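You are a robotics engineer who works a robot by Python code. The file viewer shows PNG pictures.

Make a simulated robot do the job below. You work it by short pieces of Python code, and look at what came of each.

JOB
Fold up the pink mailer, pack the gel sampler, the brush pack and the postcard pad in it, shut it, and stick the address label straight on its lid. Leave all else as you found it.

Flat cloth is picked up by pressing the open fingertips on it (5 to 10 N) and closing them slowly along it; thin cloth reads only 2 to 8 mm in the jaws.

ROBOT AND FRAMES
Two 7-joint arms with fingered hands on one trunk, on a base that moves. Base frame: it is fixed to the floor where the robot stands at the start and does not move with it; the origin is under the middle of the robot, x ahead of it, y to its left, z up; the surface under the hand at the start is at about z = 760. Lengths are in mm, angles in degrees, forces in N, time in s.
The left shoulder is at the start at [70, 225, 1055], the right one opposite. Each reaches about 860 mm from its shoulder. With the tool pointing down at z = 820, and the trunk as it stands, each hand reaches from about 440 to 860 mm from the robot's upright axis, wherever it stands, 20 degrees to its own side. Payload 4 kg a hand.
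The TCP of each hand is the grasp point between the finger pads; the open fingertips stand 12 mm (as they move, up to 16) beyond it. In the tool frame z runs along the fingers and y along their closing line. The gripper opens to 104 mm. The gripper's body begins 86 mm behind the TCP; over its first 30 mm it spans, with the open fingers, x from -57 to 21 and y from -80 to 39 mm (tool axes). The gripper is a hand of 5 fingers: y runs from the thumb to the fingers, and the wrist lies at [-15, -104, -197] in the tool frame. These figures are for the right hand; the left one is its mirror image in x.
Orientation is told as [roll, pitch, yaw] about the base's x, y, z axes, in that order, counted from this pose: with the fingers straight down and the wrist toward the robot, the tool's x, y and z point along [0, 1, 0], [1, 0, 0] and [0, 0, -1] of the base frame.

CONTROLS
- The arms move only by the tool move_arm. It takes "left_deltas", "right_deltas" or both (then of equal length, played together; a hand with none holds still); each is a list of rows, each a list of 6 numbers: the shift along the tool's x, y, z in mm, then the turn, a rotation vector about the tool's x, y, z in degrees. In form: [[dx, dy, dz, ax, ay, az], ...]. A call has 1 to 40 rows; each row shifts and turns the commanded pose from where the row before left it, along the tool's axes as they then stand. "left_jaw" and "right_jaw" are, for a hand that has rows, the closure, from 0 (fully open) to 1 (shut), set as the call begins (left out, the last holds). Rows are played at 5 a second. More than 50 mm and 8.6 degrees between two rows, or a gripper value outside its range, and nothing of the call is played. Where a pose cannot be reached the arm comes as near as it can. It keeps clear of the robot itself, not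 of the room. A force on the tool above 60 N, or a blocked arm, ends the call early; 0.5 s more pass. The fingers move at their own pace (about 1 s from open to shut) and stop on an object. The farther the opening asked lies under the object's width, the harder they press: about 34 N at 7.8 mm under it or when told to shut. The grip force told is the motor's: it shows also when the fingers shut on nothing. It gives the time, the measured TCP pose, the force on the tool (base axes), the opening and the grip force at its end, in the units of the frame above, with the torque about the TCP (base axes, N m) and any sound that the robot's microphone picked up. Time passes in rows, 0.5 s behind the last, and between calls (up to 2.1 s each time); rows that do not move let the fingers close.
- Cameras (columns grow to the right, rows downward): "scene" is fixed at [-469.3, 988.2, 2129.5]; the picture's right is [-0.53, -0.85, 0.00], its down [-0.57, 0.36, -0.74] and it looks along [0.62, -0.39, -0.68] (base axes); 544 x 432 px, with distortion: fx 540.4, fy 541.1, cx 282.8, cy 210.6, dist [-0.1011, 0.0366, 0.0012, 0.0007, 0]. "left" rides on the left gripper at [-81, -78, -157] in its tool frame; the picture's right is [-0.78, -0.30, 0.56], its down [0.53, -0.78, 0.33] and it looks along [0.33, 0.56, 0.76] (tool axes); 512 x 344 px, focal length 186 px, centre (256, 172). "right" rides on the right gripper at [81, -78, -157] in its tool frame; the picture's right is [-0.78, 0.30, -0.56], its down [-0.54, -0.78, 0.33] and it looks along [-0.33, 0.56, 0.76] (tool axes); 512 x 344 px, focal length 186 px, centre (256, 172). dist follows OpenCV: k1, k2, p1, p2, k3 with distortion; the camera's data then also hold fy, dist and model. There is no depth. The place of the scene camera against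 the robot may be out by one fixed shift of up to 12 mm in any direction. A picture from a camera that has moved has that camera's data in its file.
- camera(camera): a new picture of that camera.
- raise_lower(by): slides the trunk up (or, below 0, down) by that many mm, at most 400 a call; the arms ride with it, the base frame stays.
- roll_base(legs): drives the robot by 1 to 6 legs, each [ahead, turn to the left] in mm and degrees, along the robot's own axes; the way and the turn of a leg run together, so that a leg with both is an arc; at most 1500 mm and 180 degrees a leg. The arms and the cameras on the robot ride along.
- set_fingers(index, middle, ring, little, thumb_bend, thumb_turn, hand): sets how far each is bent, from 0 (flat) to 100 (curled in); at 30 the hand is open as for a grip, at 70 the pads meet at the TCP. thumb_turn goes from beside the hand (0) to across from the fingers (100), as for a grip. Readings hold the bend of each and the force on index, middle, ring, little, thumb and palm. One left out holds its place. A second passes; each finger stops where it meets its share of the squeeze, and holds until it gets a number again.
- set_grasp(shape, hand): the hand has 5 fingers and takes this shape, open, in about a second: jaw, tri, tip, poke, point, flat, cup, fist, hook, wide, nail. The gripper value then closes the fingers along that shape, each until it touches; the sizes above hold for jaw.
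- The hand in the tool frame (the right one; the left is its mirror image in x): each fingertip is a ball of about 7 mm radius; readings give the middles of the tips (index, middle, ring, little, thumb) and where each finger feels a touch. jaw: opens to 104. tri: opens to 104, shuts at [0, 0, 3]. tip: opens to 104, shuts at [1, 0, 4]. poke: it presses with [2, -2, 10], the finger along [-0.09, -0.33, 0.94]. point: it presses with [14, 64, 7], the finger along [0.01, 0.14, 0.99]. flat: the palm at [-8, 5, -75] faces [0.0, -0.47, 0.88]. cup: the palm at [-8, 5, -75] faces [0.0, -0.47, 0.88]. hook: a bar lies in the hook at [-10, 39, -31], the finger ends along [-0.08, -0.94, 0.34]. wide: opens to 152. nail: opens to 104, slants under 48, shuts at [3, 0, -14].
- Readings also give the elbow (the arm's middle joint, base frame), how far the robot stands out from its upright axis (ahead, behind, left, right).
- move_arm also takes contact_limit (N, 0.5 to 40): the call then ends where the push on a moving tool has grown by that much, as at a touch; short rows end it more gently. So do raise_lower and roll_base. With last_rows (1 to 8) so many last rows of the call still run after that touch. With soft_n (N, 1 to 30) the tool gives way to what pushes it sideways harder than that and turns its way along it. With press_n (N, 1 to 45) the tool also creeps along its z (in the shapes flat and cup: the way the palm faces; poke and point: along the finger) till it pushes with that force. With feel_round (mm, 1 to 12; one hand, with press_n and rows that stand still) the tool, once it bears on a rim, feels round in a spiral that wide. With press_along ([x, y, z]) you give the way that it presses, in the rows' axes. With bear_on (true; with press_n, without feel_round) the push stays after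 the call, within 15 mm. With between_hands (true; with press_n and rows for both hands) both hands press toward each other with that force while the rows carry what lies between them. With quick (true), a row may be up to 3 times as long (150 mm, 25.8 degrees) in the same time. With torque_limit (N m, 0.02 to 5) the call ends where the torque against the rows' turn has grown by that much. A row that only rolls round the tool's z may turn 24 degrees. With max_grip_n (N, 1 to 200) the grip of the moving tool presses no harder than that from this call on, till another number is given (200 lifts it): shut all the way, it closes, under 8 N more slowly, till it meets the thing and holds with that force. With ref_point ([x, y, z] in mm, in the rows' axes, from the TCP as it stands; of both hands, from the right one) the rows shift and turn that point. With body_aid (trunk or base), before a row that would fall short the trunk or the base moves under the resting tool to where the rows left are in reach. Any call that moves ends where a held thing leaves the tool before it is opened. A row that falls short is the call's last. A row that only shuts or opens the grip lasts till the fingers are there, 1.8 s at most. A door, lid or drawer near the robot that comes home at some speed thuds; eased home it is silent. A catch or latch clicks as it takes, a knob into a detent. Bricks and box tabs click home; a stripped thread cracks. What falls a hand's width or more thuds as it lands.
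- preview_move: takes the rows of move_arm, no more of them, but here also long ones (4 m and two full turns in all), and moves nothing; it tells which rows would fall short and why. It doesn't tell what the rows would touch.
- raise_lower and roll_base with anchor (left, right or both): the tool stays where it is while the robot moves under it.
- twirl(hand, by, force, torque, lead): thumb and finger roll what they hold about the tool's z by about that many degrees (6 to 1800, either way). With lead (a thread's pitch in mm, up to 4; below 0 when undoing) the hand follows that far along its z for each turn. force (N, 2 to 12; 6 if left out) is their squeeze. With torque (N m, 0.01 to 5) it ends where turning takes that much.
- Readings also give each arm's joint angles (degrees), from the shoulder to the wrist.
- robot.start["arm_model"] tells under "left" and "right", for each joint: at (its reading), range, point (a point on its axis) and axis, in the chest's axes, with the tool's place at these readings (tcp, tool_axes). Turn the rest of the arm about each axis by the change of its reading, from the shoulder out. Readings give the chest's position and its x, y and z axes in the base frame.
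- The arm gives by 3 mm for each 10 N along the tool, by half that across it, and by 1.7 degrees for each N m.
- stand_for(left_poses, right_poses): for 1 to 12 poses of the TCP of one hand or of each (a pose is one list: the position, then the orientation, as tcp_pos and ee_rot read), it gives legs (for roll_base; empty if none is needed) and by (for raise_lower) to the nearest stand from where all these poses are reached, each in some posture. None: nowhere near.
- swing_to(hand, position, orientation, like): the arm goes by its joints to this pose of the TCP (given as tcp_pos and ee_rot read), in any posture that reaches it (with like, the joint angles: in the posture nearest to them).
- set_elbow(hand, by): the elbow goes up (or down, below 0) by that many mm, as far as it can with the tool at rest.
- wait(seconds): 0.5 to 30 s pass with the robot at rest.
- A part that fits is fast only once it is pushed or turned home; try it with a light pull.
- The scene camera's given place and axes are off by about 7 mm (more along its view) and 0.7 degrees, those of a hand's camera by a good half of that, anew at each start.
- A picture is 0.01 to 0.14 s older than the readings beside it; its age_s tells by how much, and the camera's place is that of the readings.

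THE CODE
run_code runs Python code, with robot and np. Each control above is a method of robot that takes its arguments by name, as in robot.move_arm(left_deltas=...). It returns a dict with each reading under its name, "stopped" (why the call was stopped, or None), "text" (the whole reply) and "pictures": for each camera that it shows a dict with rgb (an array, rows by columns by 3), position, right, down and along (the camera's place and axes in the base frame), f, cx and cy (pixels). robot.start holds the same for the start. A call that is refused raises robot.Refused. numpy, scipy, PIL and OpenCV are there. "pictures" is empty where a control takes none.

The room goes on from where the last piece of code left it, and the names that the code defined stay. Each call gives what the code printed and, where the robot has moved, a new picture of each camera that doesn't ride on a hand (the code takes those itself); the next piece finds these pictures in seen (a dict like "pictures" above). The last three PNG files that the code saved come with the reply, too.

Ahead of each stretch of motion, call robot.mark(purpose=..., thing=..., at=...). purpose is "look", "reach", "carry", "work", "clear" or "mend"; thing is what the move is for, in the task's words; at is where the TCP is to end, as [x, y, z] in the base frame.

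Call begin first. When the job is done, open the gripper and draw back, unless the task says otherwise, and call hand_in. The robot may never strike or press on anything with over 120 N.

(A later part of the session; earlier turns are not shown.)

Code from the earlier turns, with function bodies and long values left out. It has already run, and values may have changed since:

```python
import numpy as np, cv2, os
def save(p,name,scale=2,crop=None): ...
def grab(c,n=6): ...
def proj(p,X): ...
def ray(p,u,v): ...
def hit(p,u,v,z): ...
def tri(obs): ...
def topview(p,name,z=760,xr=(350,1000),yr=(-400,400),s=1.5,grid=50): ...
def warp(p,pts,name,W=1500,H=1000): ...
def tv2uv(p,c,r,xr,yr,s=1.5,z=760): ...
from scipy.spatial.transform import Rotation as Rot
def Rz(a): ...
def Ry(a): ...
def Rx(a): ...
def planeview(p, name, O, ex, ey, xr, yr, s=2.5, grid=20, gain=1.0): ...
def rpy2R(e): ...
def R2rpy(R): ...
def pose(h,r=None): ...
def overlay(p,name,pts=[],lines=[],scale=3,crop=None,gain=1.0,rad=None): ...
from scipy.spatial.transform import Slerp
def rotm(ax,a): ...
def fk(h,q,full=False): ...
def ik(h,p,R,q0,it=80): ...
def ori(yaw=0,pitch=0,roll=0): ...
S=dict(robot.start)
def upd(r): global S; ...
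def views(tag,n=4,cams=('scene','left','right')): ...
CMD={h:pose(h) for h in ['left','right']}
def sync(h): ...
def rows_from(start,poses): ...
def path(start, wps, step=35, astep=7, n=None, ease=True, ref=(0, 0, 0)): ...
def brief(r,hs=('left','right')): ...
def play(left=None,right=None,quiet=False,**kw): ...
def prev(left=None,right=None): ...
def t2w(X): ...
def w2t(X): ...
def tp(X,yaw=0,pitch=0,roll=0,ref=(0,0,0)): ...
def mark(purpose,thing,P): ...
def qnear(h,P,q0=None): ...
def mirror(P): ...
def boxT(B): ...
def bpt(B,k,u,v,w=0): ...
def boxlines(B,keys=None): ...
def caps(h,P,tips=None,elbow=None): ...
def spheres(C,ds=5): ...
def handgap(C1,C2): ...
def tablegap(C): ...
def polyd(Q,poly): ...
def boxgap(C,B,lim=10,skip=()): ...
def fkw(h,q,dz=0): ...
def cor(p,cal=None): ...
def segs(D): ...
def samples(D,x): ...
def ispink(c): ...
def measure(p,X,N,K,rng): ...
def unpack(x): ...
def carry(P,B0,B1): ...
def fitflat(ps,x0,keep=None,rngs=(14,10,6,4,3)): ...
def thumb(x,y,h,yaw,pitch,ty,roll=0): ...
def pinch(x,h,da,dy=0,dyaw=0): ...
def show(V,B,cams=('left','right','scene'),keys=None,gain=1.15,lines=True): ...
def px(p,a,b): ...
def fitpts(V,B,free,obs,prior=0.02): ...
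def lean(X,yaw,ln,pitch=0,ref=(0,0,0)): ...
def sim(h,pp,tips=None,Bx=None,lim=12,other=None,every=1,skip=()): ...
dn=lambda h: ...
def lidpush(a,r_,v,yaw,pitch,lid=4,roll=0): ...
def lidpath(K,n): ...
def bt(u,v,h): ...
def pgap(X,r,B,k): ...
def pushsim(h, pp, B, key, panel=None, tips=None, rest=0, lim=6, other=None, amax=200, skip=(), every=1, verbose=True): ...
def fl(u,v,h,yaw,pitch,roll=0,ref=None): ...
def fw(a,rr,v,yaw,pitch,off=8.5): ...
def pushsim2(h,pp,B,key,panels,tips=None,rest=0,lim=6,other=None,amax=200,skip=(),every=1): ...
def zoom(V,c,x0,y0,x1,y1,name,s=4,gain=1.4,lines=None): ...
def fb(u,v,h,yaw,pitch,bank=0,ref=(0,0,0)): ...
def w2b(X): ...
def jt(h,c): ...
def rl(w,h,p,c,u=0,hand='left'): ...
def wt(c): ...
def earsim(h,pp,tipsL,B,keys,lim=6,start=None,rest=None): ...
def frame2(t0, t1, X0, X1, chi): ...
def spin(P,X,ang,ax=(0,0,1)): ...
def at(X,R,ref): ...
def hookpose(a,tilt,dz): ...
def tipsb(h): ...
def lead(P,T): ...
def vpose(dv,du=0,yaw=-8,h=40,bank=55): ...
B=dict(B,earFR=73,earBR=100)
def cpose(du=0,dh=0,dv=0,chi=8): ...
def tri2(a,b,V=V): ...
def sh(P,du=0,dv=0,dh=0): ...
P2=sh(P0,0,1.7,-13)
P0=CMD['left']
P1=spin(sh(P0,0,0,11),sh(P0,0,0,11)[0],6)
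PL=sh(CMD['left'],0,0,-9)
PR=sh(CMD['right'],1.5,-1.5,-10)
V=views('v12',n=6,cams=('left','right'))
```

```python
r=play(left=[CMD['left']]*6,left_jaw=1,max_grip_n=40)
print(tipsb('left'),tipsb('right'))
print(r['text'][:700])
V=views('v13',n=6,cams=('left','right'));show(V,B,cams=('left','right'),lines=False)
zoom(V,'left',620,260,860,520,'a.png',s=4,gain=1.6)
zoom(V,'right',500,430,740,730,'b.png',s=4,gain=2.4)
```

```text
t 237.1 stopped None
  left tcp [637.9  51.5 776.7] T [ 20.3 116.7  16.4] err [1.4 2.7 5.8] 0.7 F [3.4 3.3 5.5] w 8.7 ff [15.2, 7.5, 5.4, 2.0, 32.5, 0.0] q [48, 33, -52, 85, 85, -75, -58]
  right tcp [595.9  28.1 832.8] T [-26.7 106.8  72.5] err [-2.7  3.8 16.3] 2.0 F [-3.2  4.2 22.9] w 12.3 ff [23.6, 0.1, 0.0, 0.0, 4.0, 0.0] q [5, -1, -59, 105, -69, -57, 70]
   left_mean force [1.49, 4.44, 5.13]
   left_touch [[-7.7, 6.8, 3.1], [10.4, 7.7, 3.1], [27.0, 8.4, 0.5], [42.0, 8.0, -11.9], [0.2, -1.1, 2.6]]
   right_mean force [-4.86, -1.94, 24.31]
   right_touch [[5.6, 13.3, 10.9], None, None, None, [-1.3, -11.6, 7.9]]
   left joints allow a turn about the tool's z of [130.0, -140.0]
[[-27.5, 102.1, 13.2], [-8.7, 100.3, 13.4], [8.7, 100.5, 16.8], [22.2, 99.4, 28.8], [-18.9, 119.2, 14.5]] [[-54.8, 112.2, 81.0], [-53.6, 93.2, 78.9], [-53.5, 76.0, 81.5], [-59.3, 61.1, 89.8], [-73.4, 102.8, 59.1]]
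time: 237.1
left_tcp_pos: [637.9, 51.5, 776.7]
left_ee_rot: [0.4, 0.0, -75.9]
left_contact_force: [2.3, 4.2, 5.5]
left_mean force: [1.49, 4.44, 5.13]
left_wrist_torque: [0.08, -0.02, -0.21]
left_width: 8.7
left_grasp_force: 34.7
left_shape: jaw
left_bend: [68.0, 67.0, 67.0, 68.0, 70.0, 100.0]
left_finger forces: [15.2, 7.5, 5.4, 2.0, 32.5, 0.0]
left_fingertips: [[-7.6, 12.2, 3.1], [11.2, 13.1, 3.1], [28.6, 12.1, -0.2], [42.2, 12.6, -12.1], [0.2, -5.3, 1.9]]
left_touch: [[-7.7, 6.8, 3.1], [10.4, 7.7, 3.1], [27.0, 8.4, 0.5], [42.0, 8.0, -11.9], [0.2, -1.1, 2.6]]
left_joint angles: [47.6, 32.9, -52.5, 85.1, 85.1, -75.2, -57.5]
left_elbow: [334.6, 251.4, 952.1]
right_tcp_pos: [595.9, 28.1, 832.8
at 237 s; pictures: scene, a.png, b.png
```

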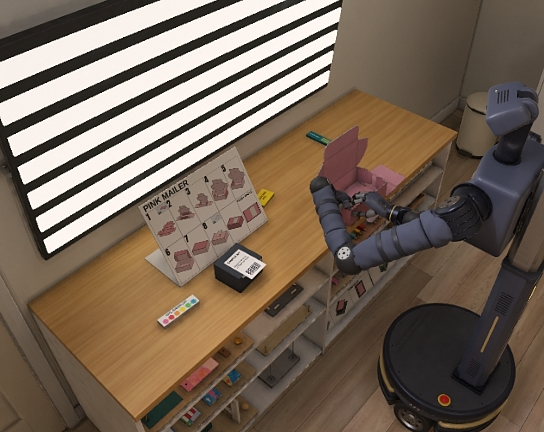

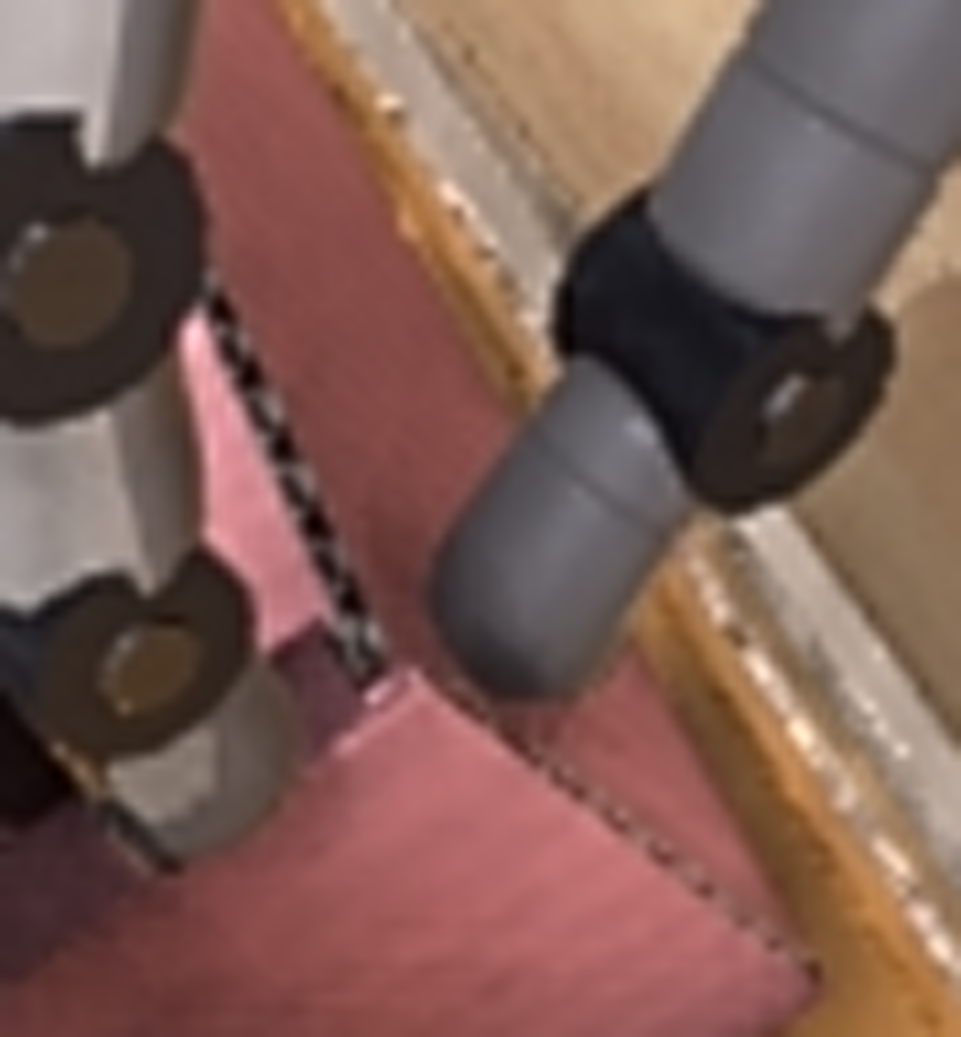

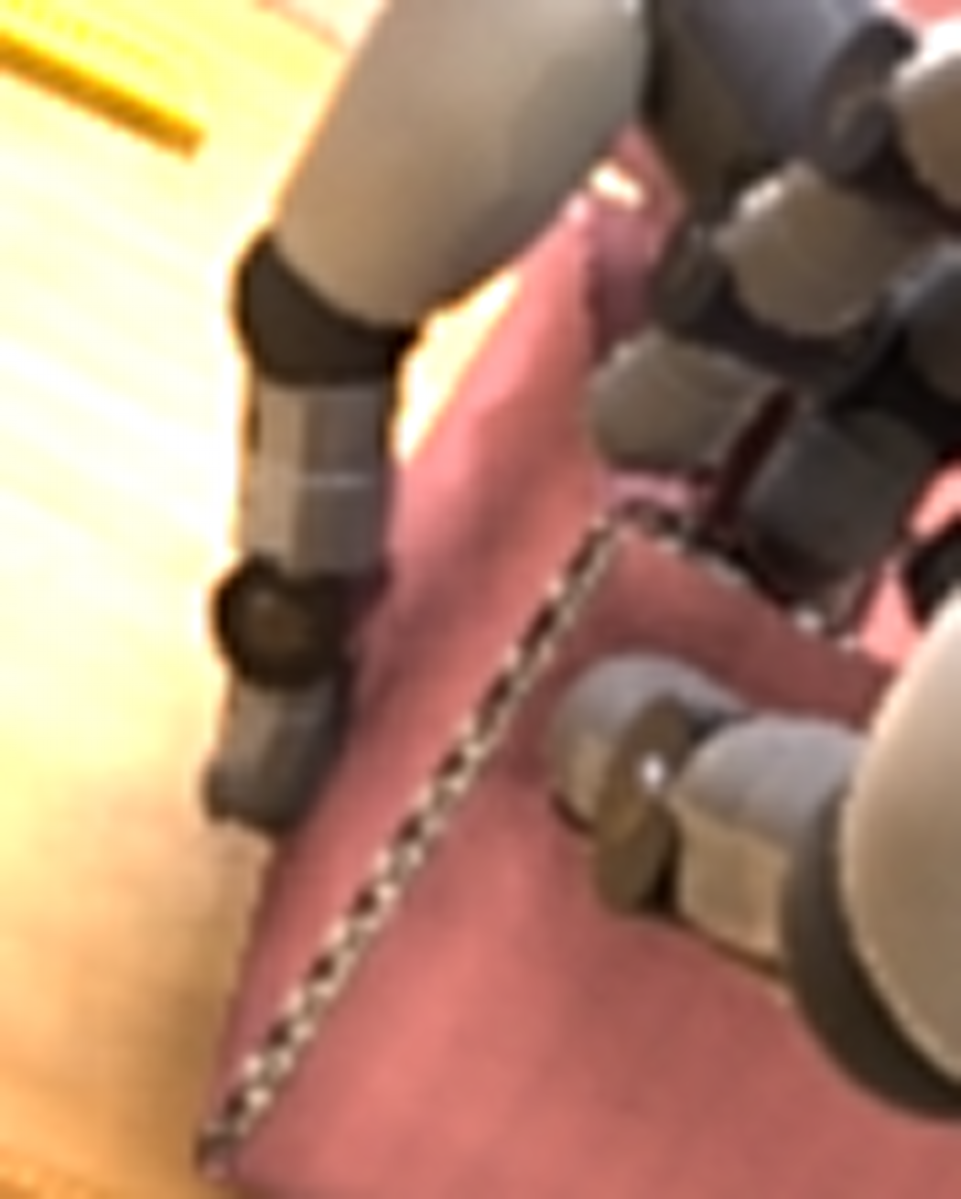

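```python
V=views('v13b',n=12);show(V,B,lines=False)
for n,a,b in [('spine in',(700,414.2),(672.5,554.3)),('outer top',(721.3,429.2),(652.5,558)),('base',(822,507),(550,718))]:
    X,e=tri2(a,b,V);print(n,np.round(w2b(X),1),np.round(e,1))
zoom(V,'right',600,440,720,600,'c.png',s=7,gain=2.6)
```

```text
spine in [-64.6 107.8  77.3] [ 0.2  0.2  0.4 -0.1]
outer top [-66.8 113.5  73.6] [ 0.4  0.6  1.  -0.1]
base [-66.  113.8  -0.4] [0.5 0.6 0.8 0.1]
at 237 s; pictures: a.png, b.png, c.png
```

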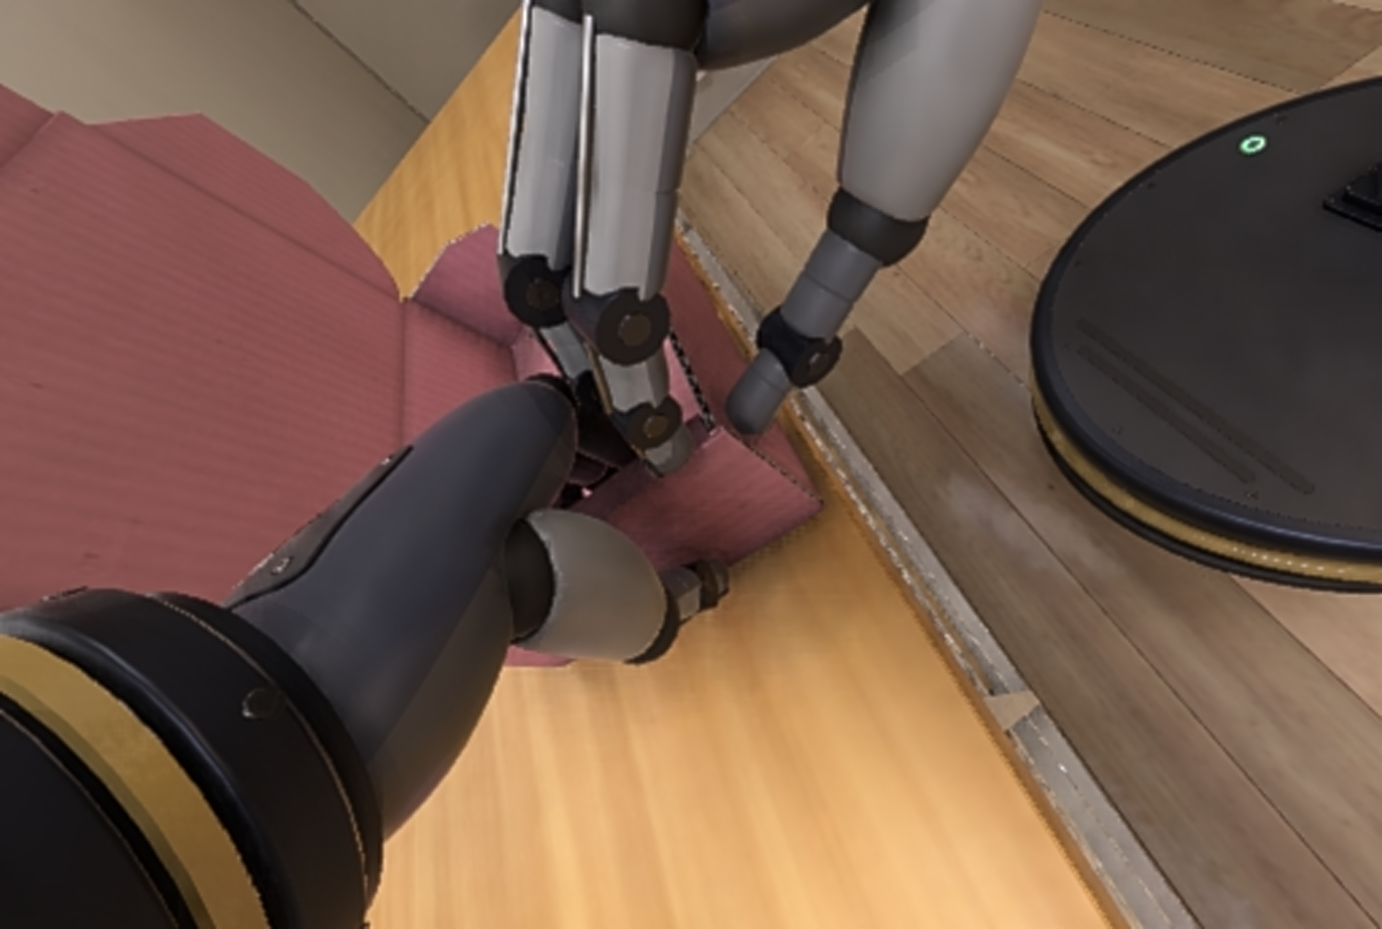

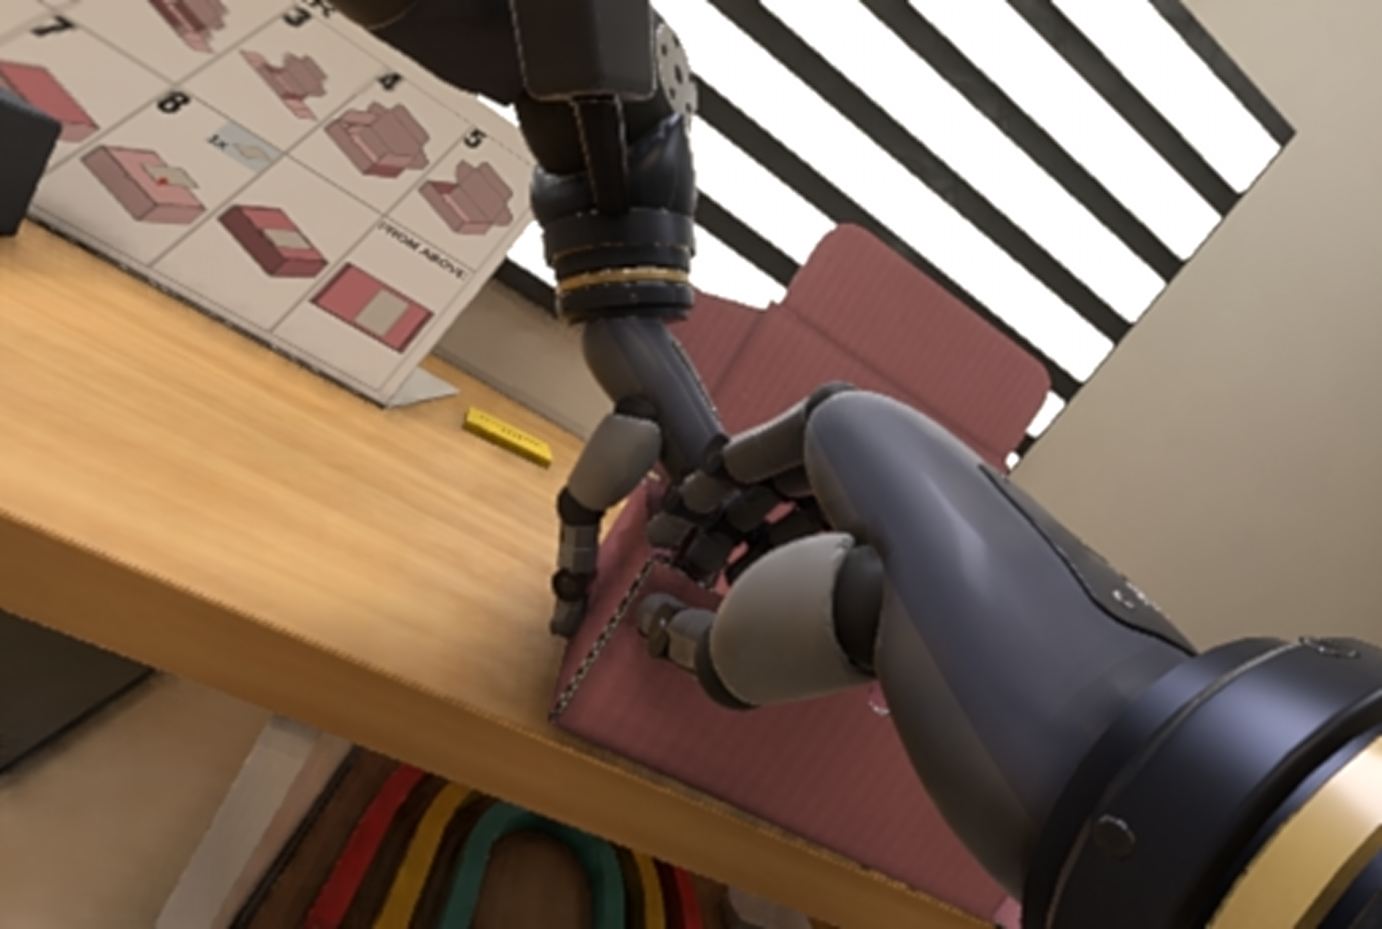

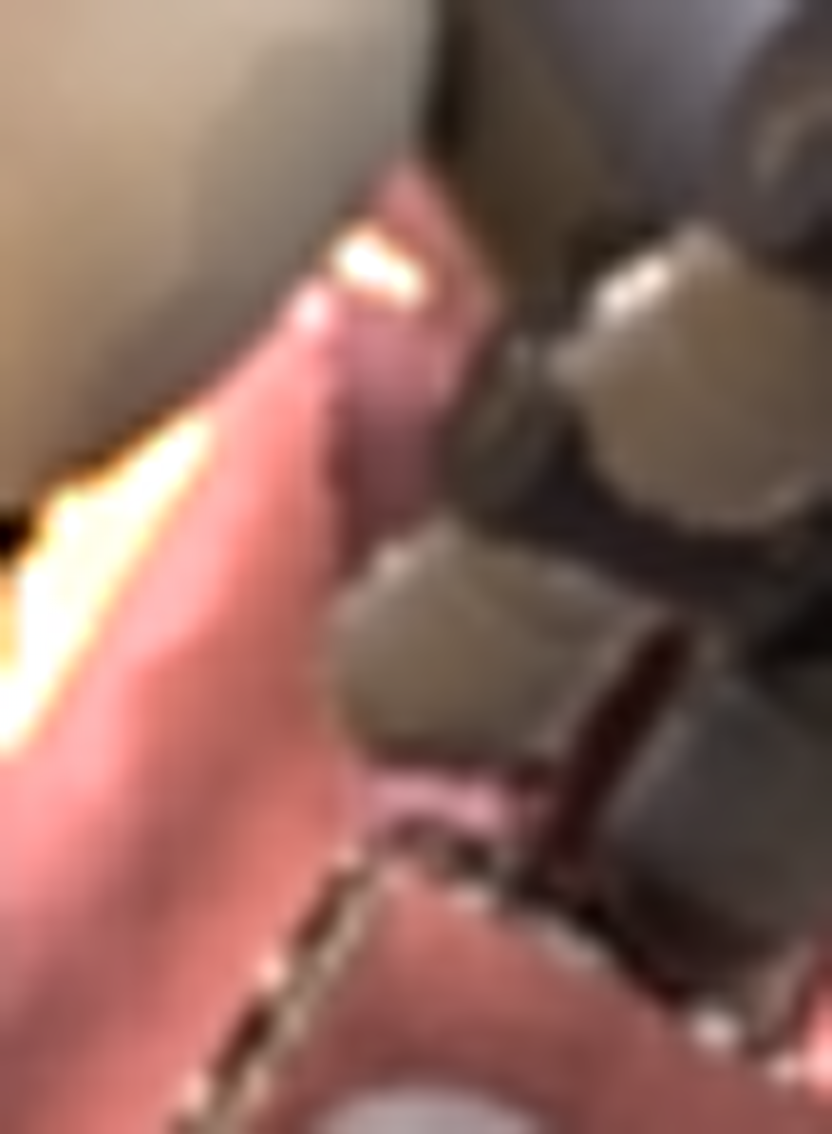

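```python
show(V,B,lines=False)
zoom(V,'left',360,200,600,420,'a.png',s=4,gain=1.6)
zoom(V,'right',660,190,1100,500,'b.png',s=3,gain=1.4)
```

```text
at 237 s; pictures: c.png, a.png, b.png
```

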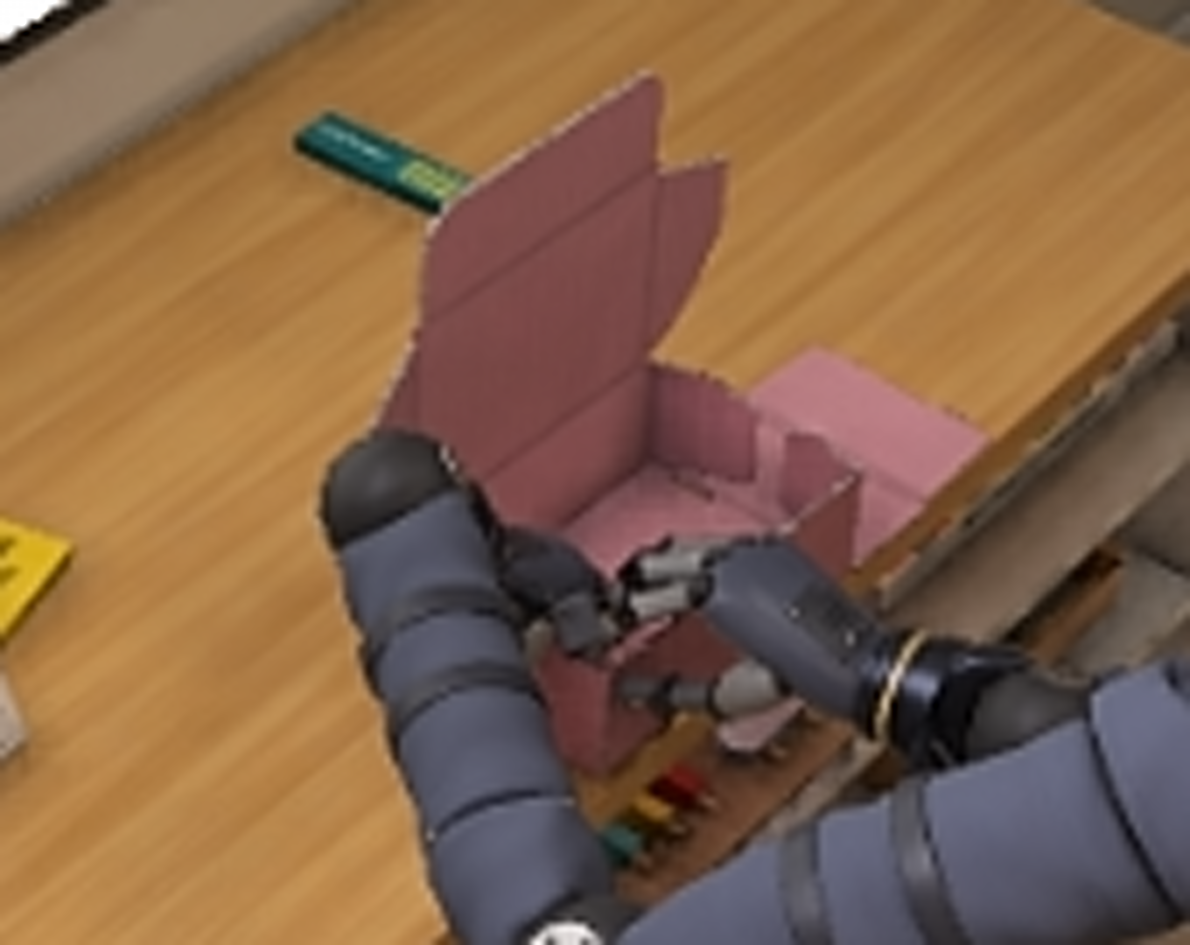

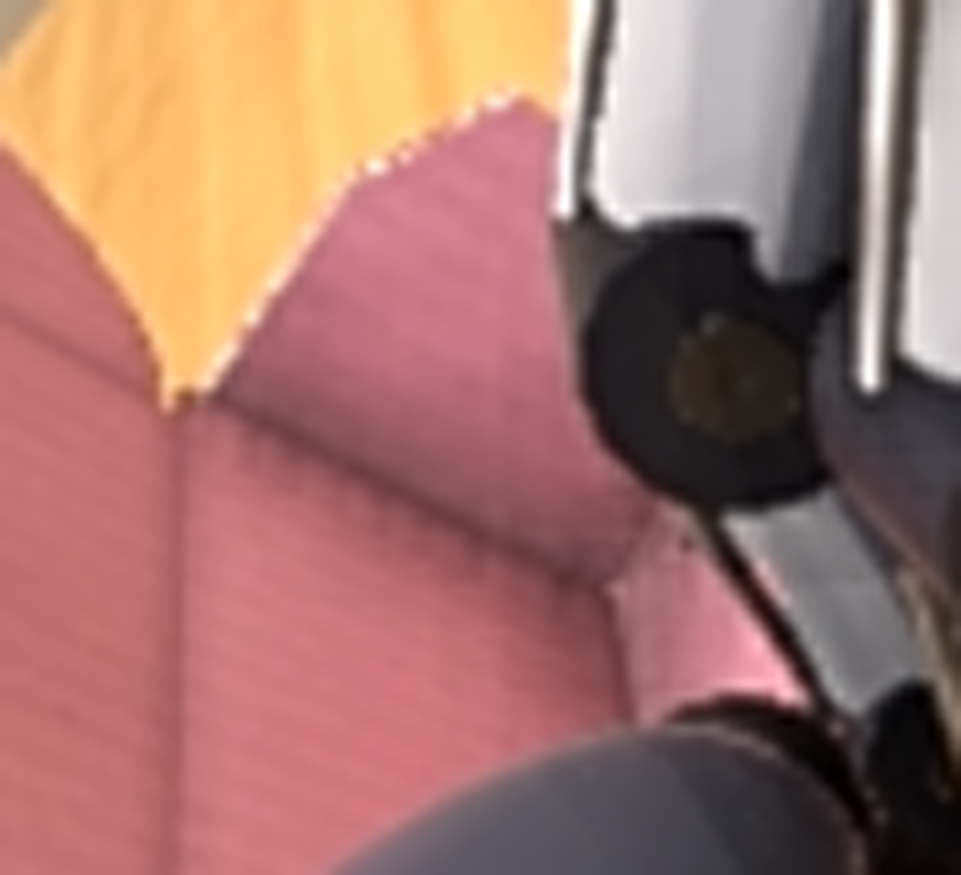

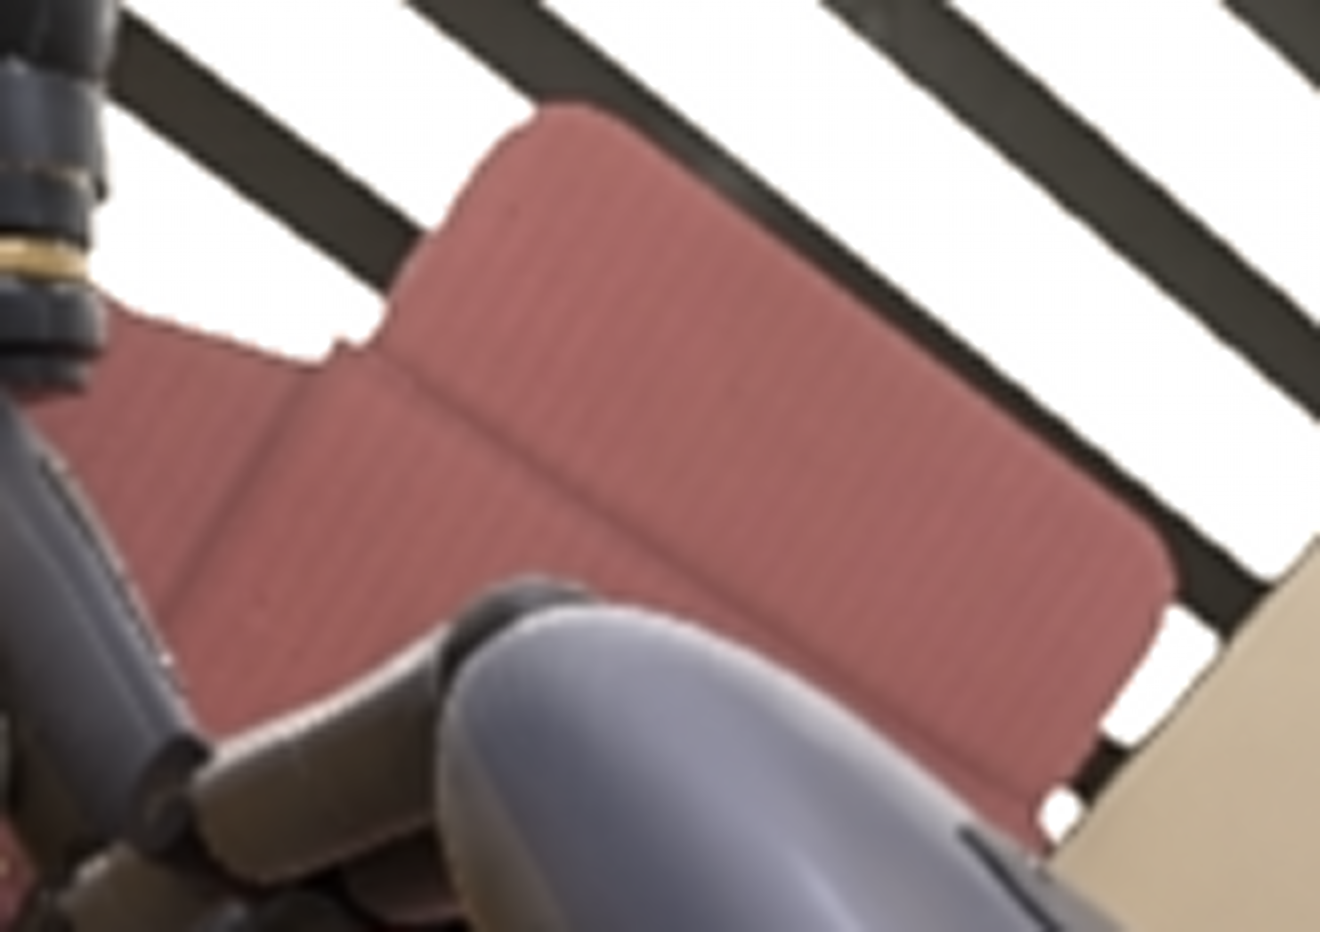

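```python
obs=[('left','back',141.4,-109.8,405.4,298),('left','base',69,-109.8,512.1,347.8),('left','base',-70.3,112.7,822,507),('left','sideL',-70.3,186,721.3,429.2),('right','sideL',-70.3,186,652.5,558),('right','base',-70.3,112.7,550,718),
('right','lid',275.5,102,772,302),('left','lid',275.5,-102,57,112),('left','wingR',248,-165,197,115),('left','earBR',137,-151,447,245),
('scene','back',141.4,-109.8,653,360),('scene','base',69,-109.8,647,461),('scene','front',-142.4,-109.8,859,472),('scene','innerR',63,-263.5,818,346),('scene','wingR',248,-165,728,158),('scene','base',-69,-109.8,851,566)]
B=fitpts(V,dict(B,front=91,earBR=80),['x','y','z','yaw','front','back','lid','sideL','wingR','earBR'],obs)
show(V,B)
```

```text
{'x': 37.6, 'y': 1.8, 'z': 1.0, 'yaw': -2.7, 'front': 90.2, 'back': 83.6, 'lid': 5.4, 'sideL': 90.6, 'wingR': -0.9, 'earBR': 81.9} res [0.2, -0.4, 0.7, 0.5, 1.2, 0.2, 0.3, 0.3, 1.2, -0.7, 0.8, -0.5, 0.3, 0.3, 2.1, 0.5, -1.0, -0.9, 0.0, -0.0, -0.8, -0.7, -0.1, -0.0, 0.2, -0.4, -0.6, 0.1, -0.7, -0.4, -1.1, 0.8]
at 237 s; pictures: a.png, b.png, c.png
```

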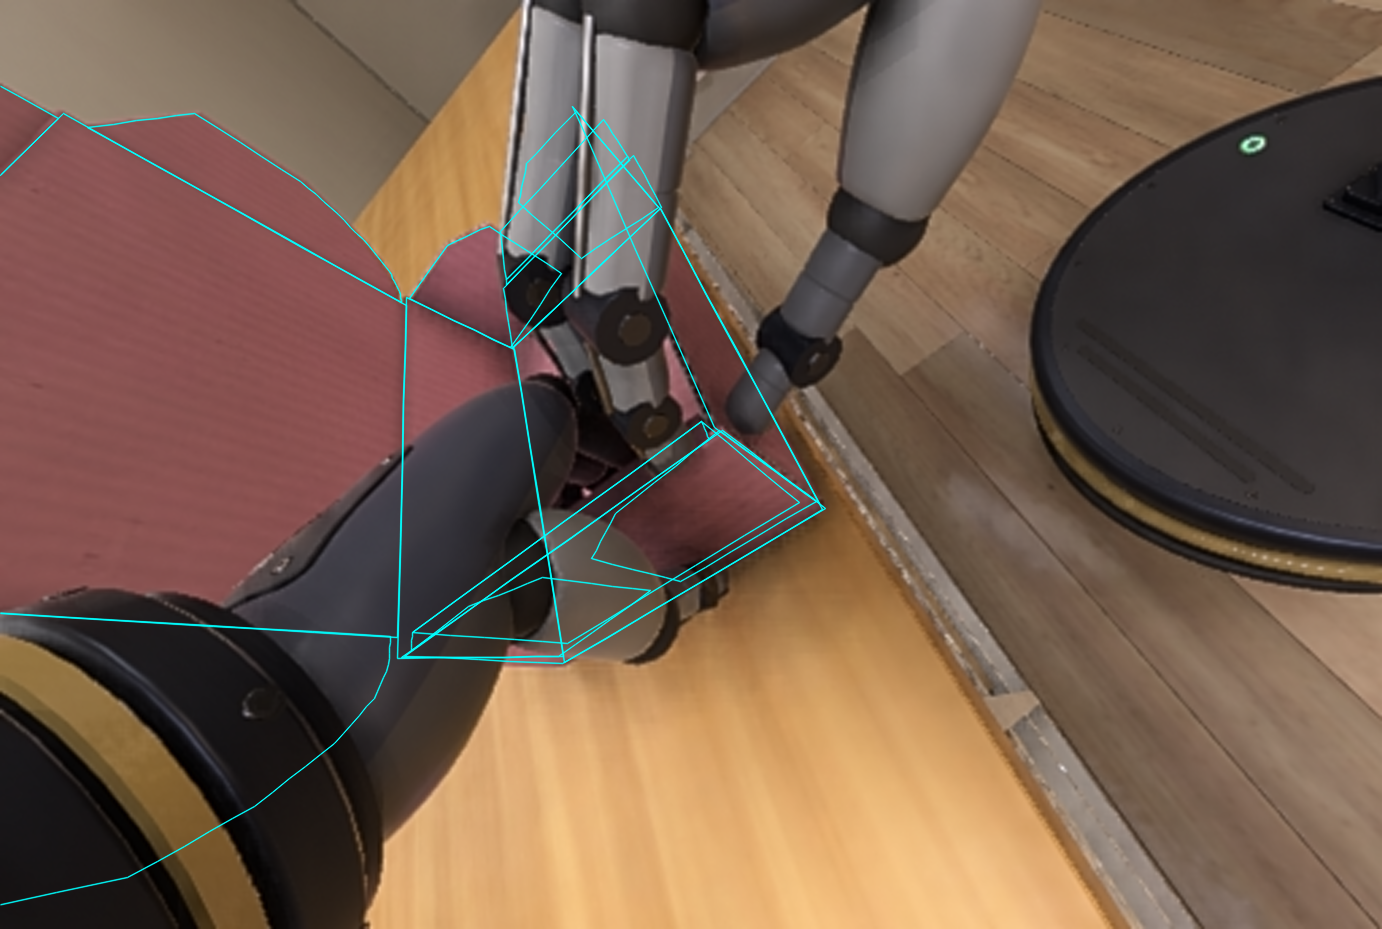

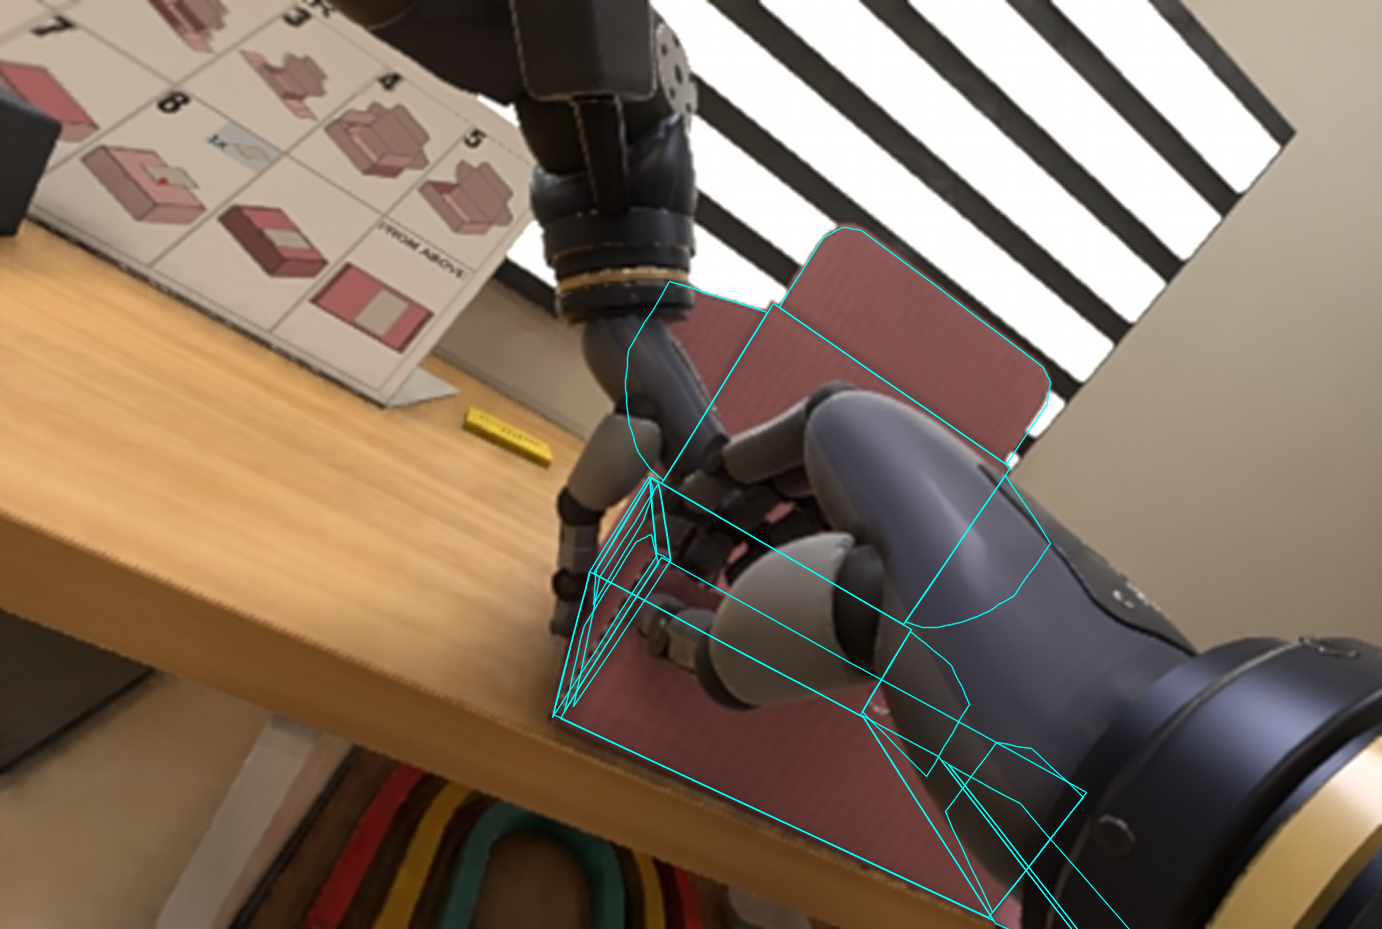

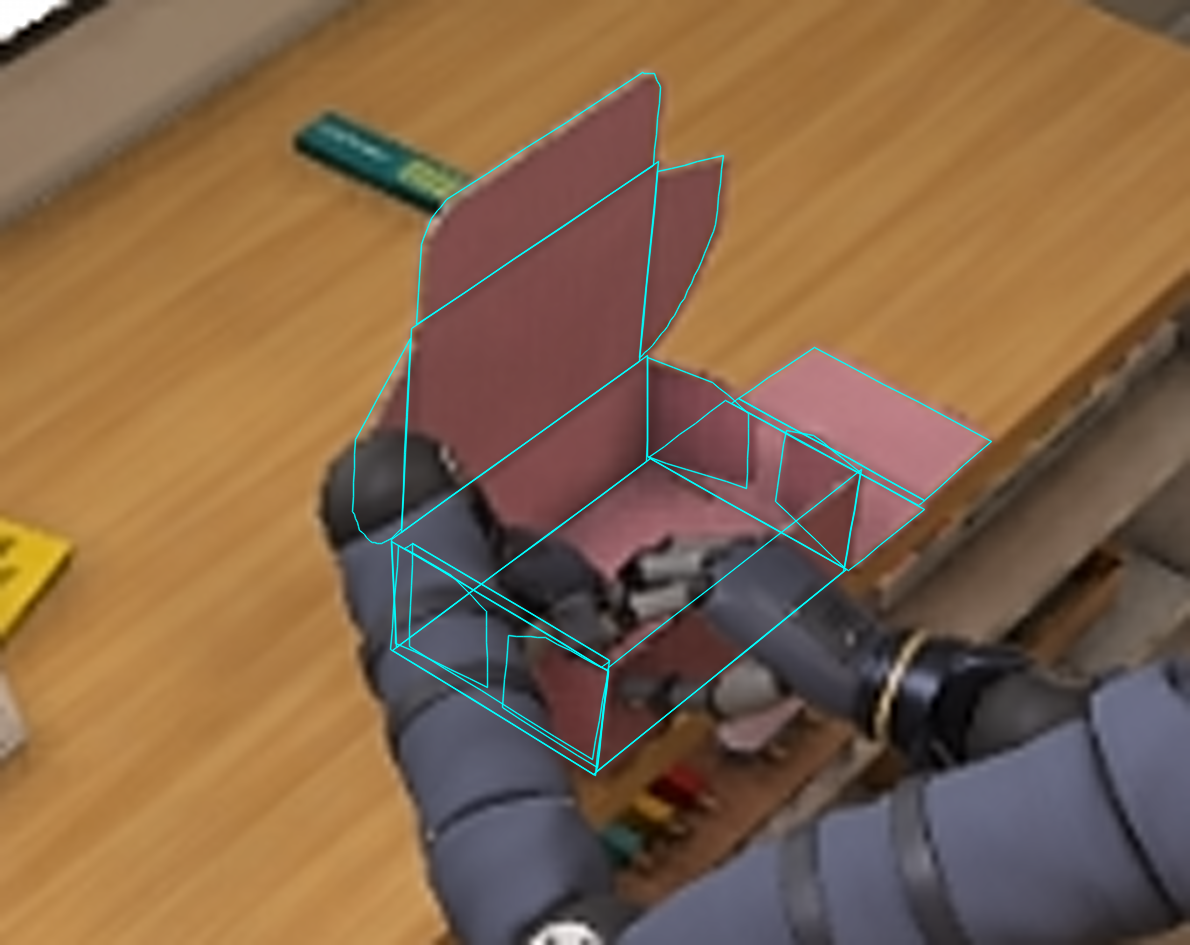

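```python
print(tipsb('right'),tipsb('left'))
Tr=np.array(S['right_fingertips']);print('cmd tips',[np.round(w2b(CMD['right'][0]+CMD['right'][1]@t),1).tolist() for t in Tr[[0,4]]])
CR=caps('right',pose('right'),None,S['right_elbow'])
print(boxgap(caps('left',pose('left'),None,S['left_elbow']),B,12))
for c in (0.0,0.3):
  TL=jt('left',c)
  for yaw,bank,pitch in [(-20,-55,0),(-30,-45,0),(-40,-40,0),(-40,-30,-20),(-50,-25,-25),(-30,-45,-15)]:
    P=fb(81.5,103,52,yaw,pitch,bank,ref=TL[0])
    print(c,yaw,bank,pitch,'rot %.0f'%np.degrees(Rot.from_matrix(P[1]@CMD['left'][1].T).magnitude()),[np.round(w2b(P[0]+P[1]@t)).astype(int).tolist() for t in TL[[1,3,4]]])
    sim('left',[P],TL,B,lim=8,other=CR)
```

```text
[[-58.0, 110.9, 81.0], [-56.1, 92.0, 78.9], [-55.4, 74.8, 81.5], [-60.5, 59.7, 89.8], [-76.2, 100.8, 59.1]] [[-30.3, 101.8, 13.2], [-11.5, 100.8, 13.4], [5.9, 101.7, 16.8], [19.4, 101.1, 28.8], [-22.4, 119.3, 14.5]]
cmd tips [[-54.8, 107.4, 64.2], [-73.7, 97.0, 43.0]]
base/f0:5.1 base/f1:5.2 base/thumb:7.8 base/f2:8.6 earFL/thumb:0.3 earFL/f0:0.8 earFL/f1:1.8 earFL/f2:5.8 earFL/thenar:8.8 earFL/palm:11.8 earBL/f2:0.9 earBL/f3:1.5 earBL/f1:11.7 earBL/f3p:11.7 sideL/thumb:-2.5 sideL/f0:3.5 sideL/f2:3.7 sideL/f3:4.1 sideL/f1:4.6 sideL/thenar:5.3 sideL/palm:8.8 sideL/f3p:11.6 spineL/palm:3.8 spineL/f3p:4.3 spineL/f0p:5.8 spineL/thenar:6.2 spineL/f2p:6.6 spineL/f1p:8.2 innerL/f0:-5 innerL/f2:-4.8 innerL/f3:-4.4 innerL/f1:-3.9 innerL/f3p:3.5 innerL/palm:4.1 innerL/f0p:5.1 innerL/f2p:6 innerL/thumb:6 innerL/f1p:7.4
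0.0 -20 -55 0 rot 87 [[85, 111, 38], [95, 147, 24], [-29, 148, 48]]
0 [ 72 129  49] [ 36  35 -37  75 103 -57  -2] e0 tab 17.3 f3 back/f0:-3.2 back/f1:2.3 earBL/f0:-2.3 earBL/f1:3.2 wingL/f0p:5.8 wingL/f0:7.4 sideL/f0:2.7 sideL/f1:6.2 hands 43.1 thumb f0
0.0 -30 -45 0 rot 74 [[87, 113, 39], [105, 147, 33], [-19, 167, 48]]
0 [ 78 138  50] [ 43  34 -40  70  99 -66  -9] e0 tab 22.9 f2 back/f0:-2.6 back/f1:4.9 earBL/f0:-1.6 earBL/f1:5.7 wingL/palm:3.2 wingL/f0p:4 wingL/f0:5.3 sideL/f0:3.8 hands 61 thumb f0
0.0 -40 -40 0 rot 63 [[89, 112, 40], [113, 144, 37], [-6, 184, 49]]
0 [ 85 146  50] [ 50  30 -43  61  99 -74 -20] e0 tab 25.2 f2 back/f0:-2.5 back/f1:7 lid/f0:7.4 earBL/f0:-0.7 earBL/f1:7.8 wingL/f0:5.4 wingL/palm:5.6 wingL/f0p:6 sideL/f0:5 hands 80.3 thumb f0
0.0 -40 -30 -20 rot 65 [[91, 114, 43], [108, 149, 45], [-14, 164, 15]]
0 [ 80 137  34] [ 33  37 -36  83  94 -48 -21] e0 tab 7.4 thumb back/f0:-5.4 lid/f0:7.2 earBL/f0:-5.2 wingL/f0p:-5.1 wingL/f0:-2.8 wingL/palm:4.1 sideL/f0:-0.8 spineL/f0:5.9 innerL/f0:6.6 hands 73.9 thenar f0
0.0 -50 -25 -25 rot 57 [[93, 112, 44], [115, 145, 49], [0, 176, 5]]
0 [ 87 142  29] [ 34  34 -34  76 101 -53 -39] e0 tab -2.5 thumb back/f0:-5.2 lid/f0:7.6 earBL/f0:-4.8 wingL/f0p:-3.7 wingL/f0:-1.4 wingL/palm:6.4 sideL/f0:-0.4 spineL/f0:6.7 innerL/f0:6.8 hands 88.5 thenar f0
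0.0 -30 -45 -15 rot 80 [[87, 113, 39], [100, 150, 32], [-27, 146, 27]]
0 [ 73 128  39] [ 31  37 -35  82  97 -47  -9] e0 tab 19.5 thumb back/f0:-4.8 back/f1:5.1 earBL/f0:-3.8 earBL/f1:5.9 wingL/f0p:0.3 wingL/f0:2.6 sideL/f0:0.4 innerL/f0:7.3 hands 56.9 thumb f0
0.3 -20 -55 0 rot 87 [[85, 112, 38], [96, 145, 24], [0, 137, 48]]
0 [ 86 123  49] [ 38  33 -37  71 102 -58  -3] e0 tab 16.5 f3 back/f0:-2.5 back/f1:2.4 earBL/f0:0.8 earBL/f1:3.3 sideL/f0:6.2 sideL/f1:6.2 hands 57.8 thumb f0
0.3 -30 -45 0 rot 74 [[87, 113, 39], [105, 145, 32], [8, 151, 48]]
0 [ 91 130  50] [ 45  31 -41  66  98 -66 -10] e0 tab 23.3 f2 back/f0:-2.5 back/f1:5 earBL/f0:1.4 earBL/f1:5.8 sideL/f0:6.8 hands 69.4 thumb f0
0.3 -40 -40 0 rot 63 [[90, 113, 41], [113, 142, 36], [18, 163, 49]]
0 [ 96 135  51] [ 52  28 -43  58  98 -74 -21] e0 tab 25.7 f2 back/f0:-2.5 back/f1:7.1 lid/f0:7.4 earBL/f0:1.9 earBL/f1:7.9 sideL/f0:6.9 hands 83.1 thumb f0
0.3 -40 -30 -20 rot 65 [[91, 114, 43], [109, 147, 44], [12, 149, 24]]
0 [ 93 129  39] [ 35  35 -37  80  93 -49 -21] e0 tab 16.6 thumb back/f0:-2.8 lid/f0:4.9 earBL/f0:-1.8 wingL/palm:-9.8 wingL/f0p:-6.2 wingL/f0:1.4 sideL/f0:4.2 hands 78.3 thenar f0
0.3 -50 -25 -25 rot 57 [[93, 113, 44], [115, 143, 48], [23, 158, 17]]
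0 [ 98 133  36] [ 36  33 -35  74 100 -54 -38] e0 tab 9.5 thumb back/f0:-3.2 lid/f0:4.4 earBL/f0:-2.2 wingL/palm:-7.3 wingL/f0p:-5 wingL/f0:0.6 sideL/f0:3.7 hands 89.5 thenar f0
0.3 -30 -45 -15 rot 80 [[87, 113, 40], [101, 148, 31], [2, 136, 32]]
0 [ 87 123  42] [ 33  35 -36  79  97 -48  -9] e0 tab 23.4 f2 back/f0:-2.5 back/f1:5.2 earBL/f0:-0.6 earBL/f1:6 wingL/palm:1 wingL/f0p:3.3 wingL/f0:6.4 sideL/f0:5 hands 66.6 thumb f0
at 237 s; pictures: none, as the robot has not moved
```

```python
P0=CMD['right'];Pu=sh(P0,-1,0,21);Pd=sh(P0,-1,0,12)
mark('work','pink mailer: hold the left spine',Pd)
r=play(right=path(P0,[Pu],n=3,ease=False)+[Pu]+path(Pu,[Pd],n=3,ease=False))
print(tipsb('right'),tipsb('left'))
CR=caps('right',pose('right'),None,S['right_elbow'])
TL=jt('left',0.3)
Ph=fb(81.5,101,52,-35,0,-42,ref=TL[0]);Ph1=sh(Ph,9,0,0);Ph2=sh(Ph,10,28,0)
L0=CMD['left'];sl=Slerp([0,1],Rot.from_matrix([L0[1],Ph[1]]))
W=[sh(L0,4,-3,45),sh(L0,8,5,88),(t2w(bt(5,165,98)),sl(0.3).as_matrix()),(t2w(bt(30,180,68)),sl(0.7).as_matrix()),Ph2,Ph1]
pp=path(L0,W,step=32,astep=7);print(len(pp))
sim('left',pp[:5],jt('left',0.55),dict(B,rollL=160),lim=6,other=CR)
sim('left',pp[5:],TL,dict(B,rollL=150),lim=8,other=CR)
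prev(left=pp)
```

```text
t 239.0 stopped None
  left tcp [638.9  47.7 776.7] T [ 20.2 112.8  16.4] err [ 1.2 -1.2  5.8] 0.5 F [ 2.9 -1.8  4.9] w 8.9 ff [16.8, 9.4, 3.9, 0.7, 29.2, 0.1] q [48, 33, -52, 85, 85, -75, -57]
  right tcp [593.   26.3 836.1] T [-30.  105.9  75.8] err [-5.   2.9  7.6] 1.0 F [-8.2  1.4  9.7] w 11.1 ff [8.9, 0.0, 0.0, 0.0, 4.6, 0.0] q [4, -1, -59, 106, -67, -58, 67]
   left_touch [[-5.8, 8.8, 3.1], [12.2, 7.9, 1.6], [26.6, 6.8, -0.9], [41.5, 6.1, -12.2], [0.5, -0.1, 2.1]]
   right_touch [[0.2, 9.1, 9.3], None, None, None, [2.3, -6.2, 6.6]]
   right joints allow a turn about the tool's z of [10.0, -230.0]
[[-65.0, 105.3, 80.5], [-59.2, 91.1, 82.1], [-58.4, 73.9, 84.9], [-63.4, 58.9, 93.5], [-76.3, 102.4, 68.2]] [[-28.7, 95.9, 13.3], [-10.3, 96.5, 13.4], [5.7, 98.3, 17.6], [18.2, 99.3, 28.8], [-23.1, 114.6, 14.0]]
17
0 [ 20 113  22] [ 49  33 -54  85  86 -75 -56] e0 tab 10.5 f1 innerL/f1:-3.7 innerL/f0:-3.5 innerL/f2:-1.4 innerL/f3:3.5 hands 9.5 palm f1
1 [ 22 111  44] [ 52  34 -54  87  88 -76 -54] e0 tab 32.6 f1 innerL/f1:5 innerL/f0:5.1 hands 14.2 f0p f2
2 [ 24 112  75] [ 55  34 -55  88  90 -78 -52] e0 tab 63.7 f1  hands 18.9 f0 f2
3 [ 27 119  99] [ 58  36 -55  88  92 -79 -51] e0 tab 87.3 f1  hands 25.2 f0 f2
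4 [ 33 131  99] [ 58  37 -55  86  95 -79 -49] e0 tab 87.5 f1  hands 33 f0 f1
0 [ 41 149  98] [ 55  36 -49  82  94 -82 -47] e0 tab 86.6 thumb wingL/palm:3.3 wingL/f3p:7.9 hands 45.3 f0 f1
1 [ 48 163  98] [ 56  37 -49  79  97 -81 -46] e0 tab 85.5 thumb wingL/palm:-13.3 wingL/f3p:-8.1 wingL/f3:-1.6 wingL/f2p:7.3 hands 59.6 f0 f1
2 [ 54 170  97] [ 56  38 -49  76  99 -80 -43] e0 tab 83.6 thumb wingL/f3:-8 wingL/f3p:-4.2 wingL/f2p:-3.8 wingL/palm:-2.4 wingL/f2:2.7 hands 70.3 f0 f1
3 [ 59 175  91] [ 55  38 -49  73 101 -79 -41] e0 tab 77.5 thumb wingL/f2p:-9.2 wingL/f2:-8.2 wingL/palm:0.7 wingL/f1p:1.2 wingL/f3:3.9 wingL/f1:7 wingL/f3p:7.8 hands 80.1 f0 f1
4 [ 65 179  83] [ 54  37 -48  70 102 -78 -38] e0 tab 68.7 f2 wingL/f1p:-8.8 wingL/f1:-5.2 wingL/f2p:2.8 wingL/f2:3.9 wingL/f0p:6.6 wingL/palm:7.3 hands 90 f0 f1
5 [ 71 181  74] [ 54  37 -48  67 102 -77 -36] e0 tab 58.1 f2 wingL/f0p:-3.5 wingL/f0:-0.8 wingL/f1p:-0.2 wingL/f1:2.1 wingL/palm:6.3 hands 100 f0 f1
6 [ 77 180  67] [ 53  36 -47  65 103 -76 -32] e0 tab 49.1 f2 wingL/f0p:-4.1 wingL/f0:-1.8 hands 109.6 f0 f1
7 [ 86 176  60] [ 52  34 -46  62 103 -75 -29] e0 tab 40 f2  hands 113 thumb f0
8 [ 96 169  54] [ 52  32 -45  58 103 -73 -26] e0 tab 31.3 f2  hands 111.7 thumb f0
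9 [104 160  51] [ 51  31 -44  57 102 -72 -21] e0 tab 25.3 f2  hands 108.4 thumb f0
10 [104 144  50] [ 51  29 -44  58 100 -70 -18] e0 tab 24.7 f2  hands 98.8 thumb f0
11 [102 130  50] [ 50  29 -44  59  99 -70 -17] e0 tab 24.7 f2 back/f0:6.5 hands 90.7 thumb f0
preview 17 rows: every row is in reach
left fingertips at the last pose, as now bent (base frame): [[723.0, 77.0, 815.0], [727.0, 91.0, 804.0], [731.0, 104.0, 795.0], [736.0, 121.0, 795.0], [707.0, 88.0, 812.0]]
at 239 s; pictures: scene
```

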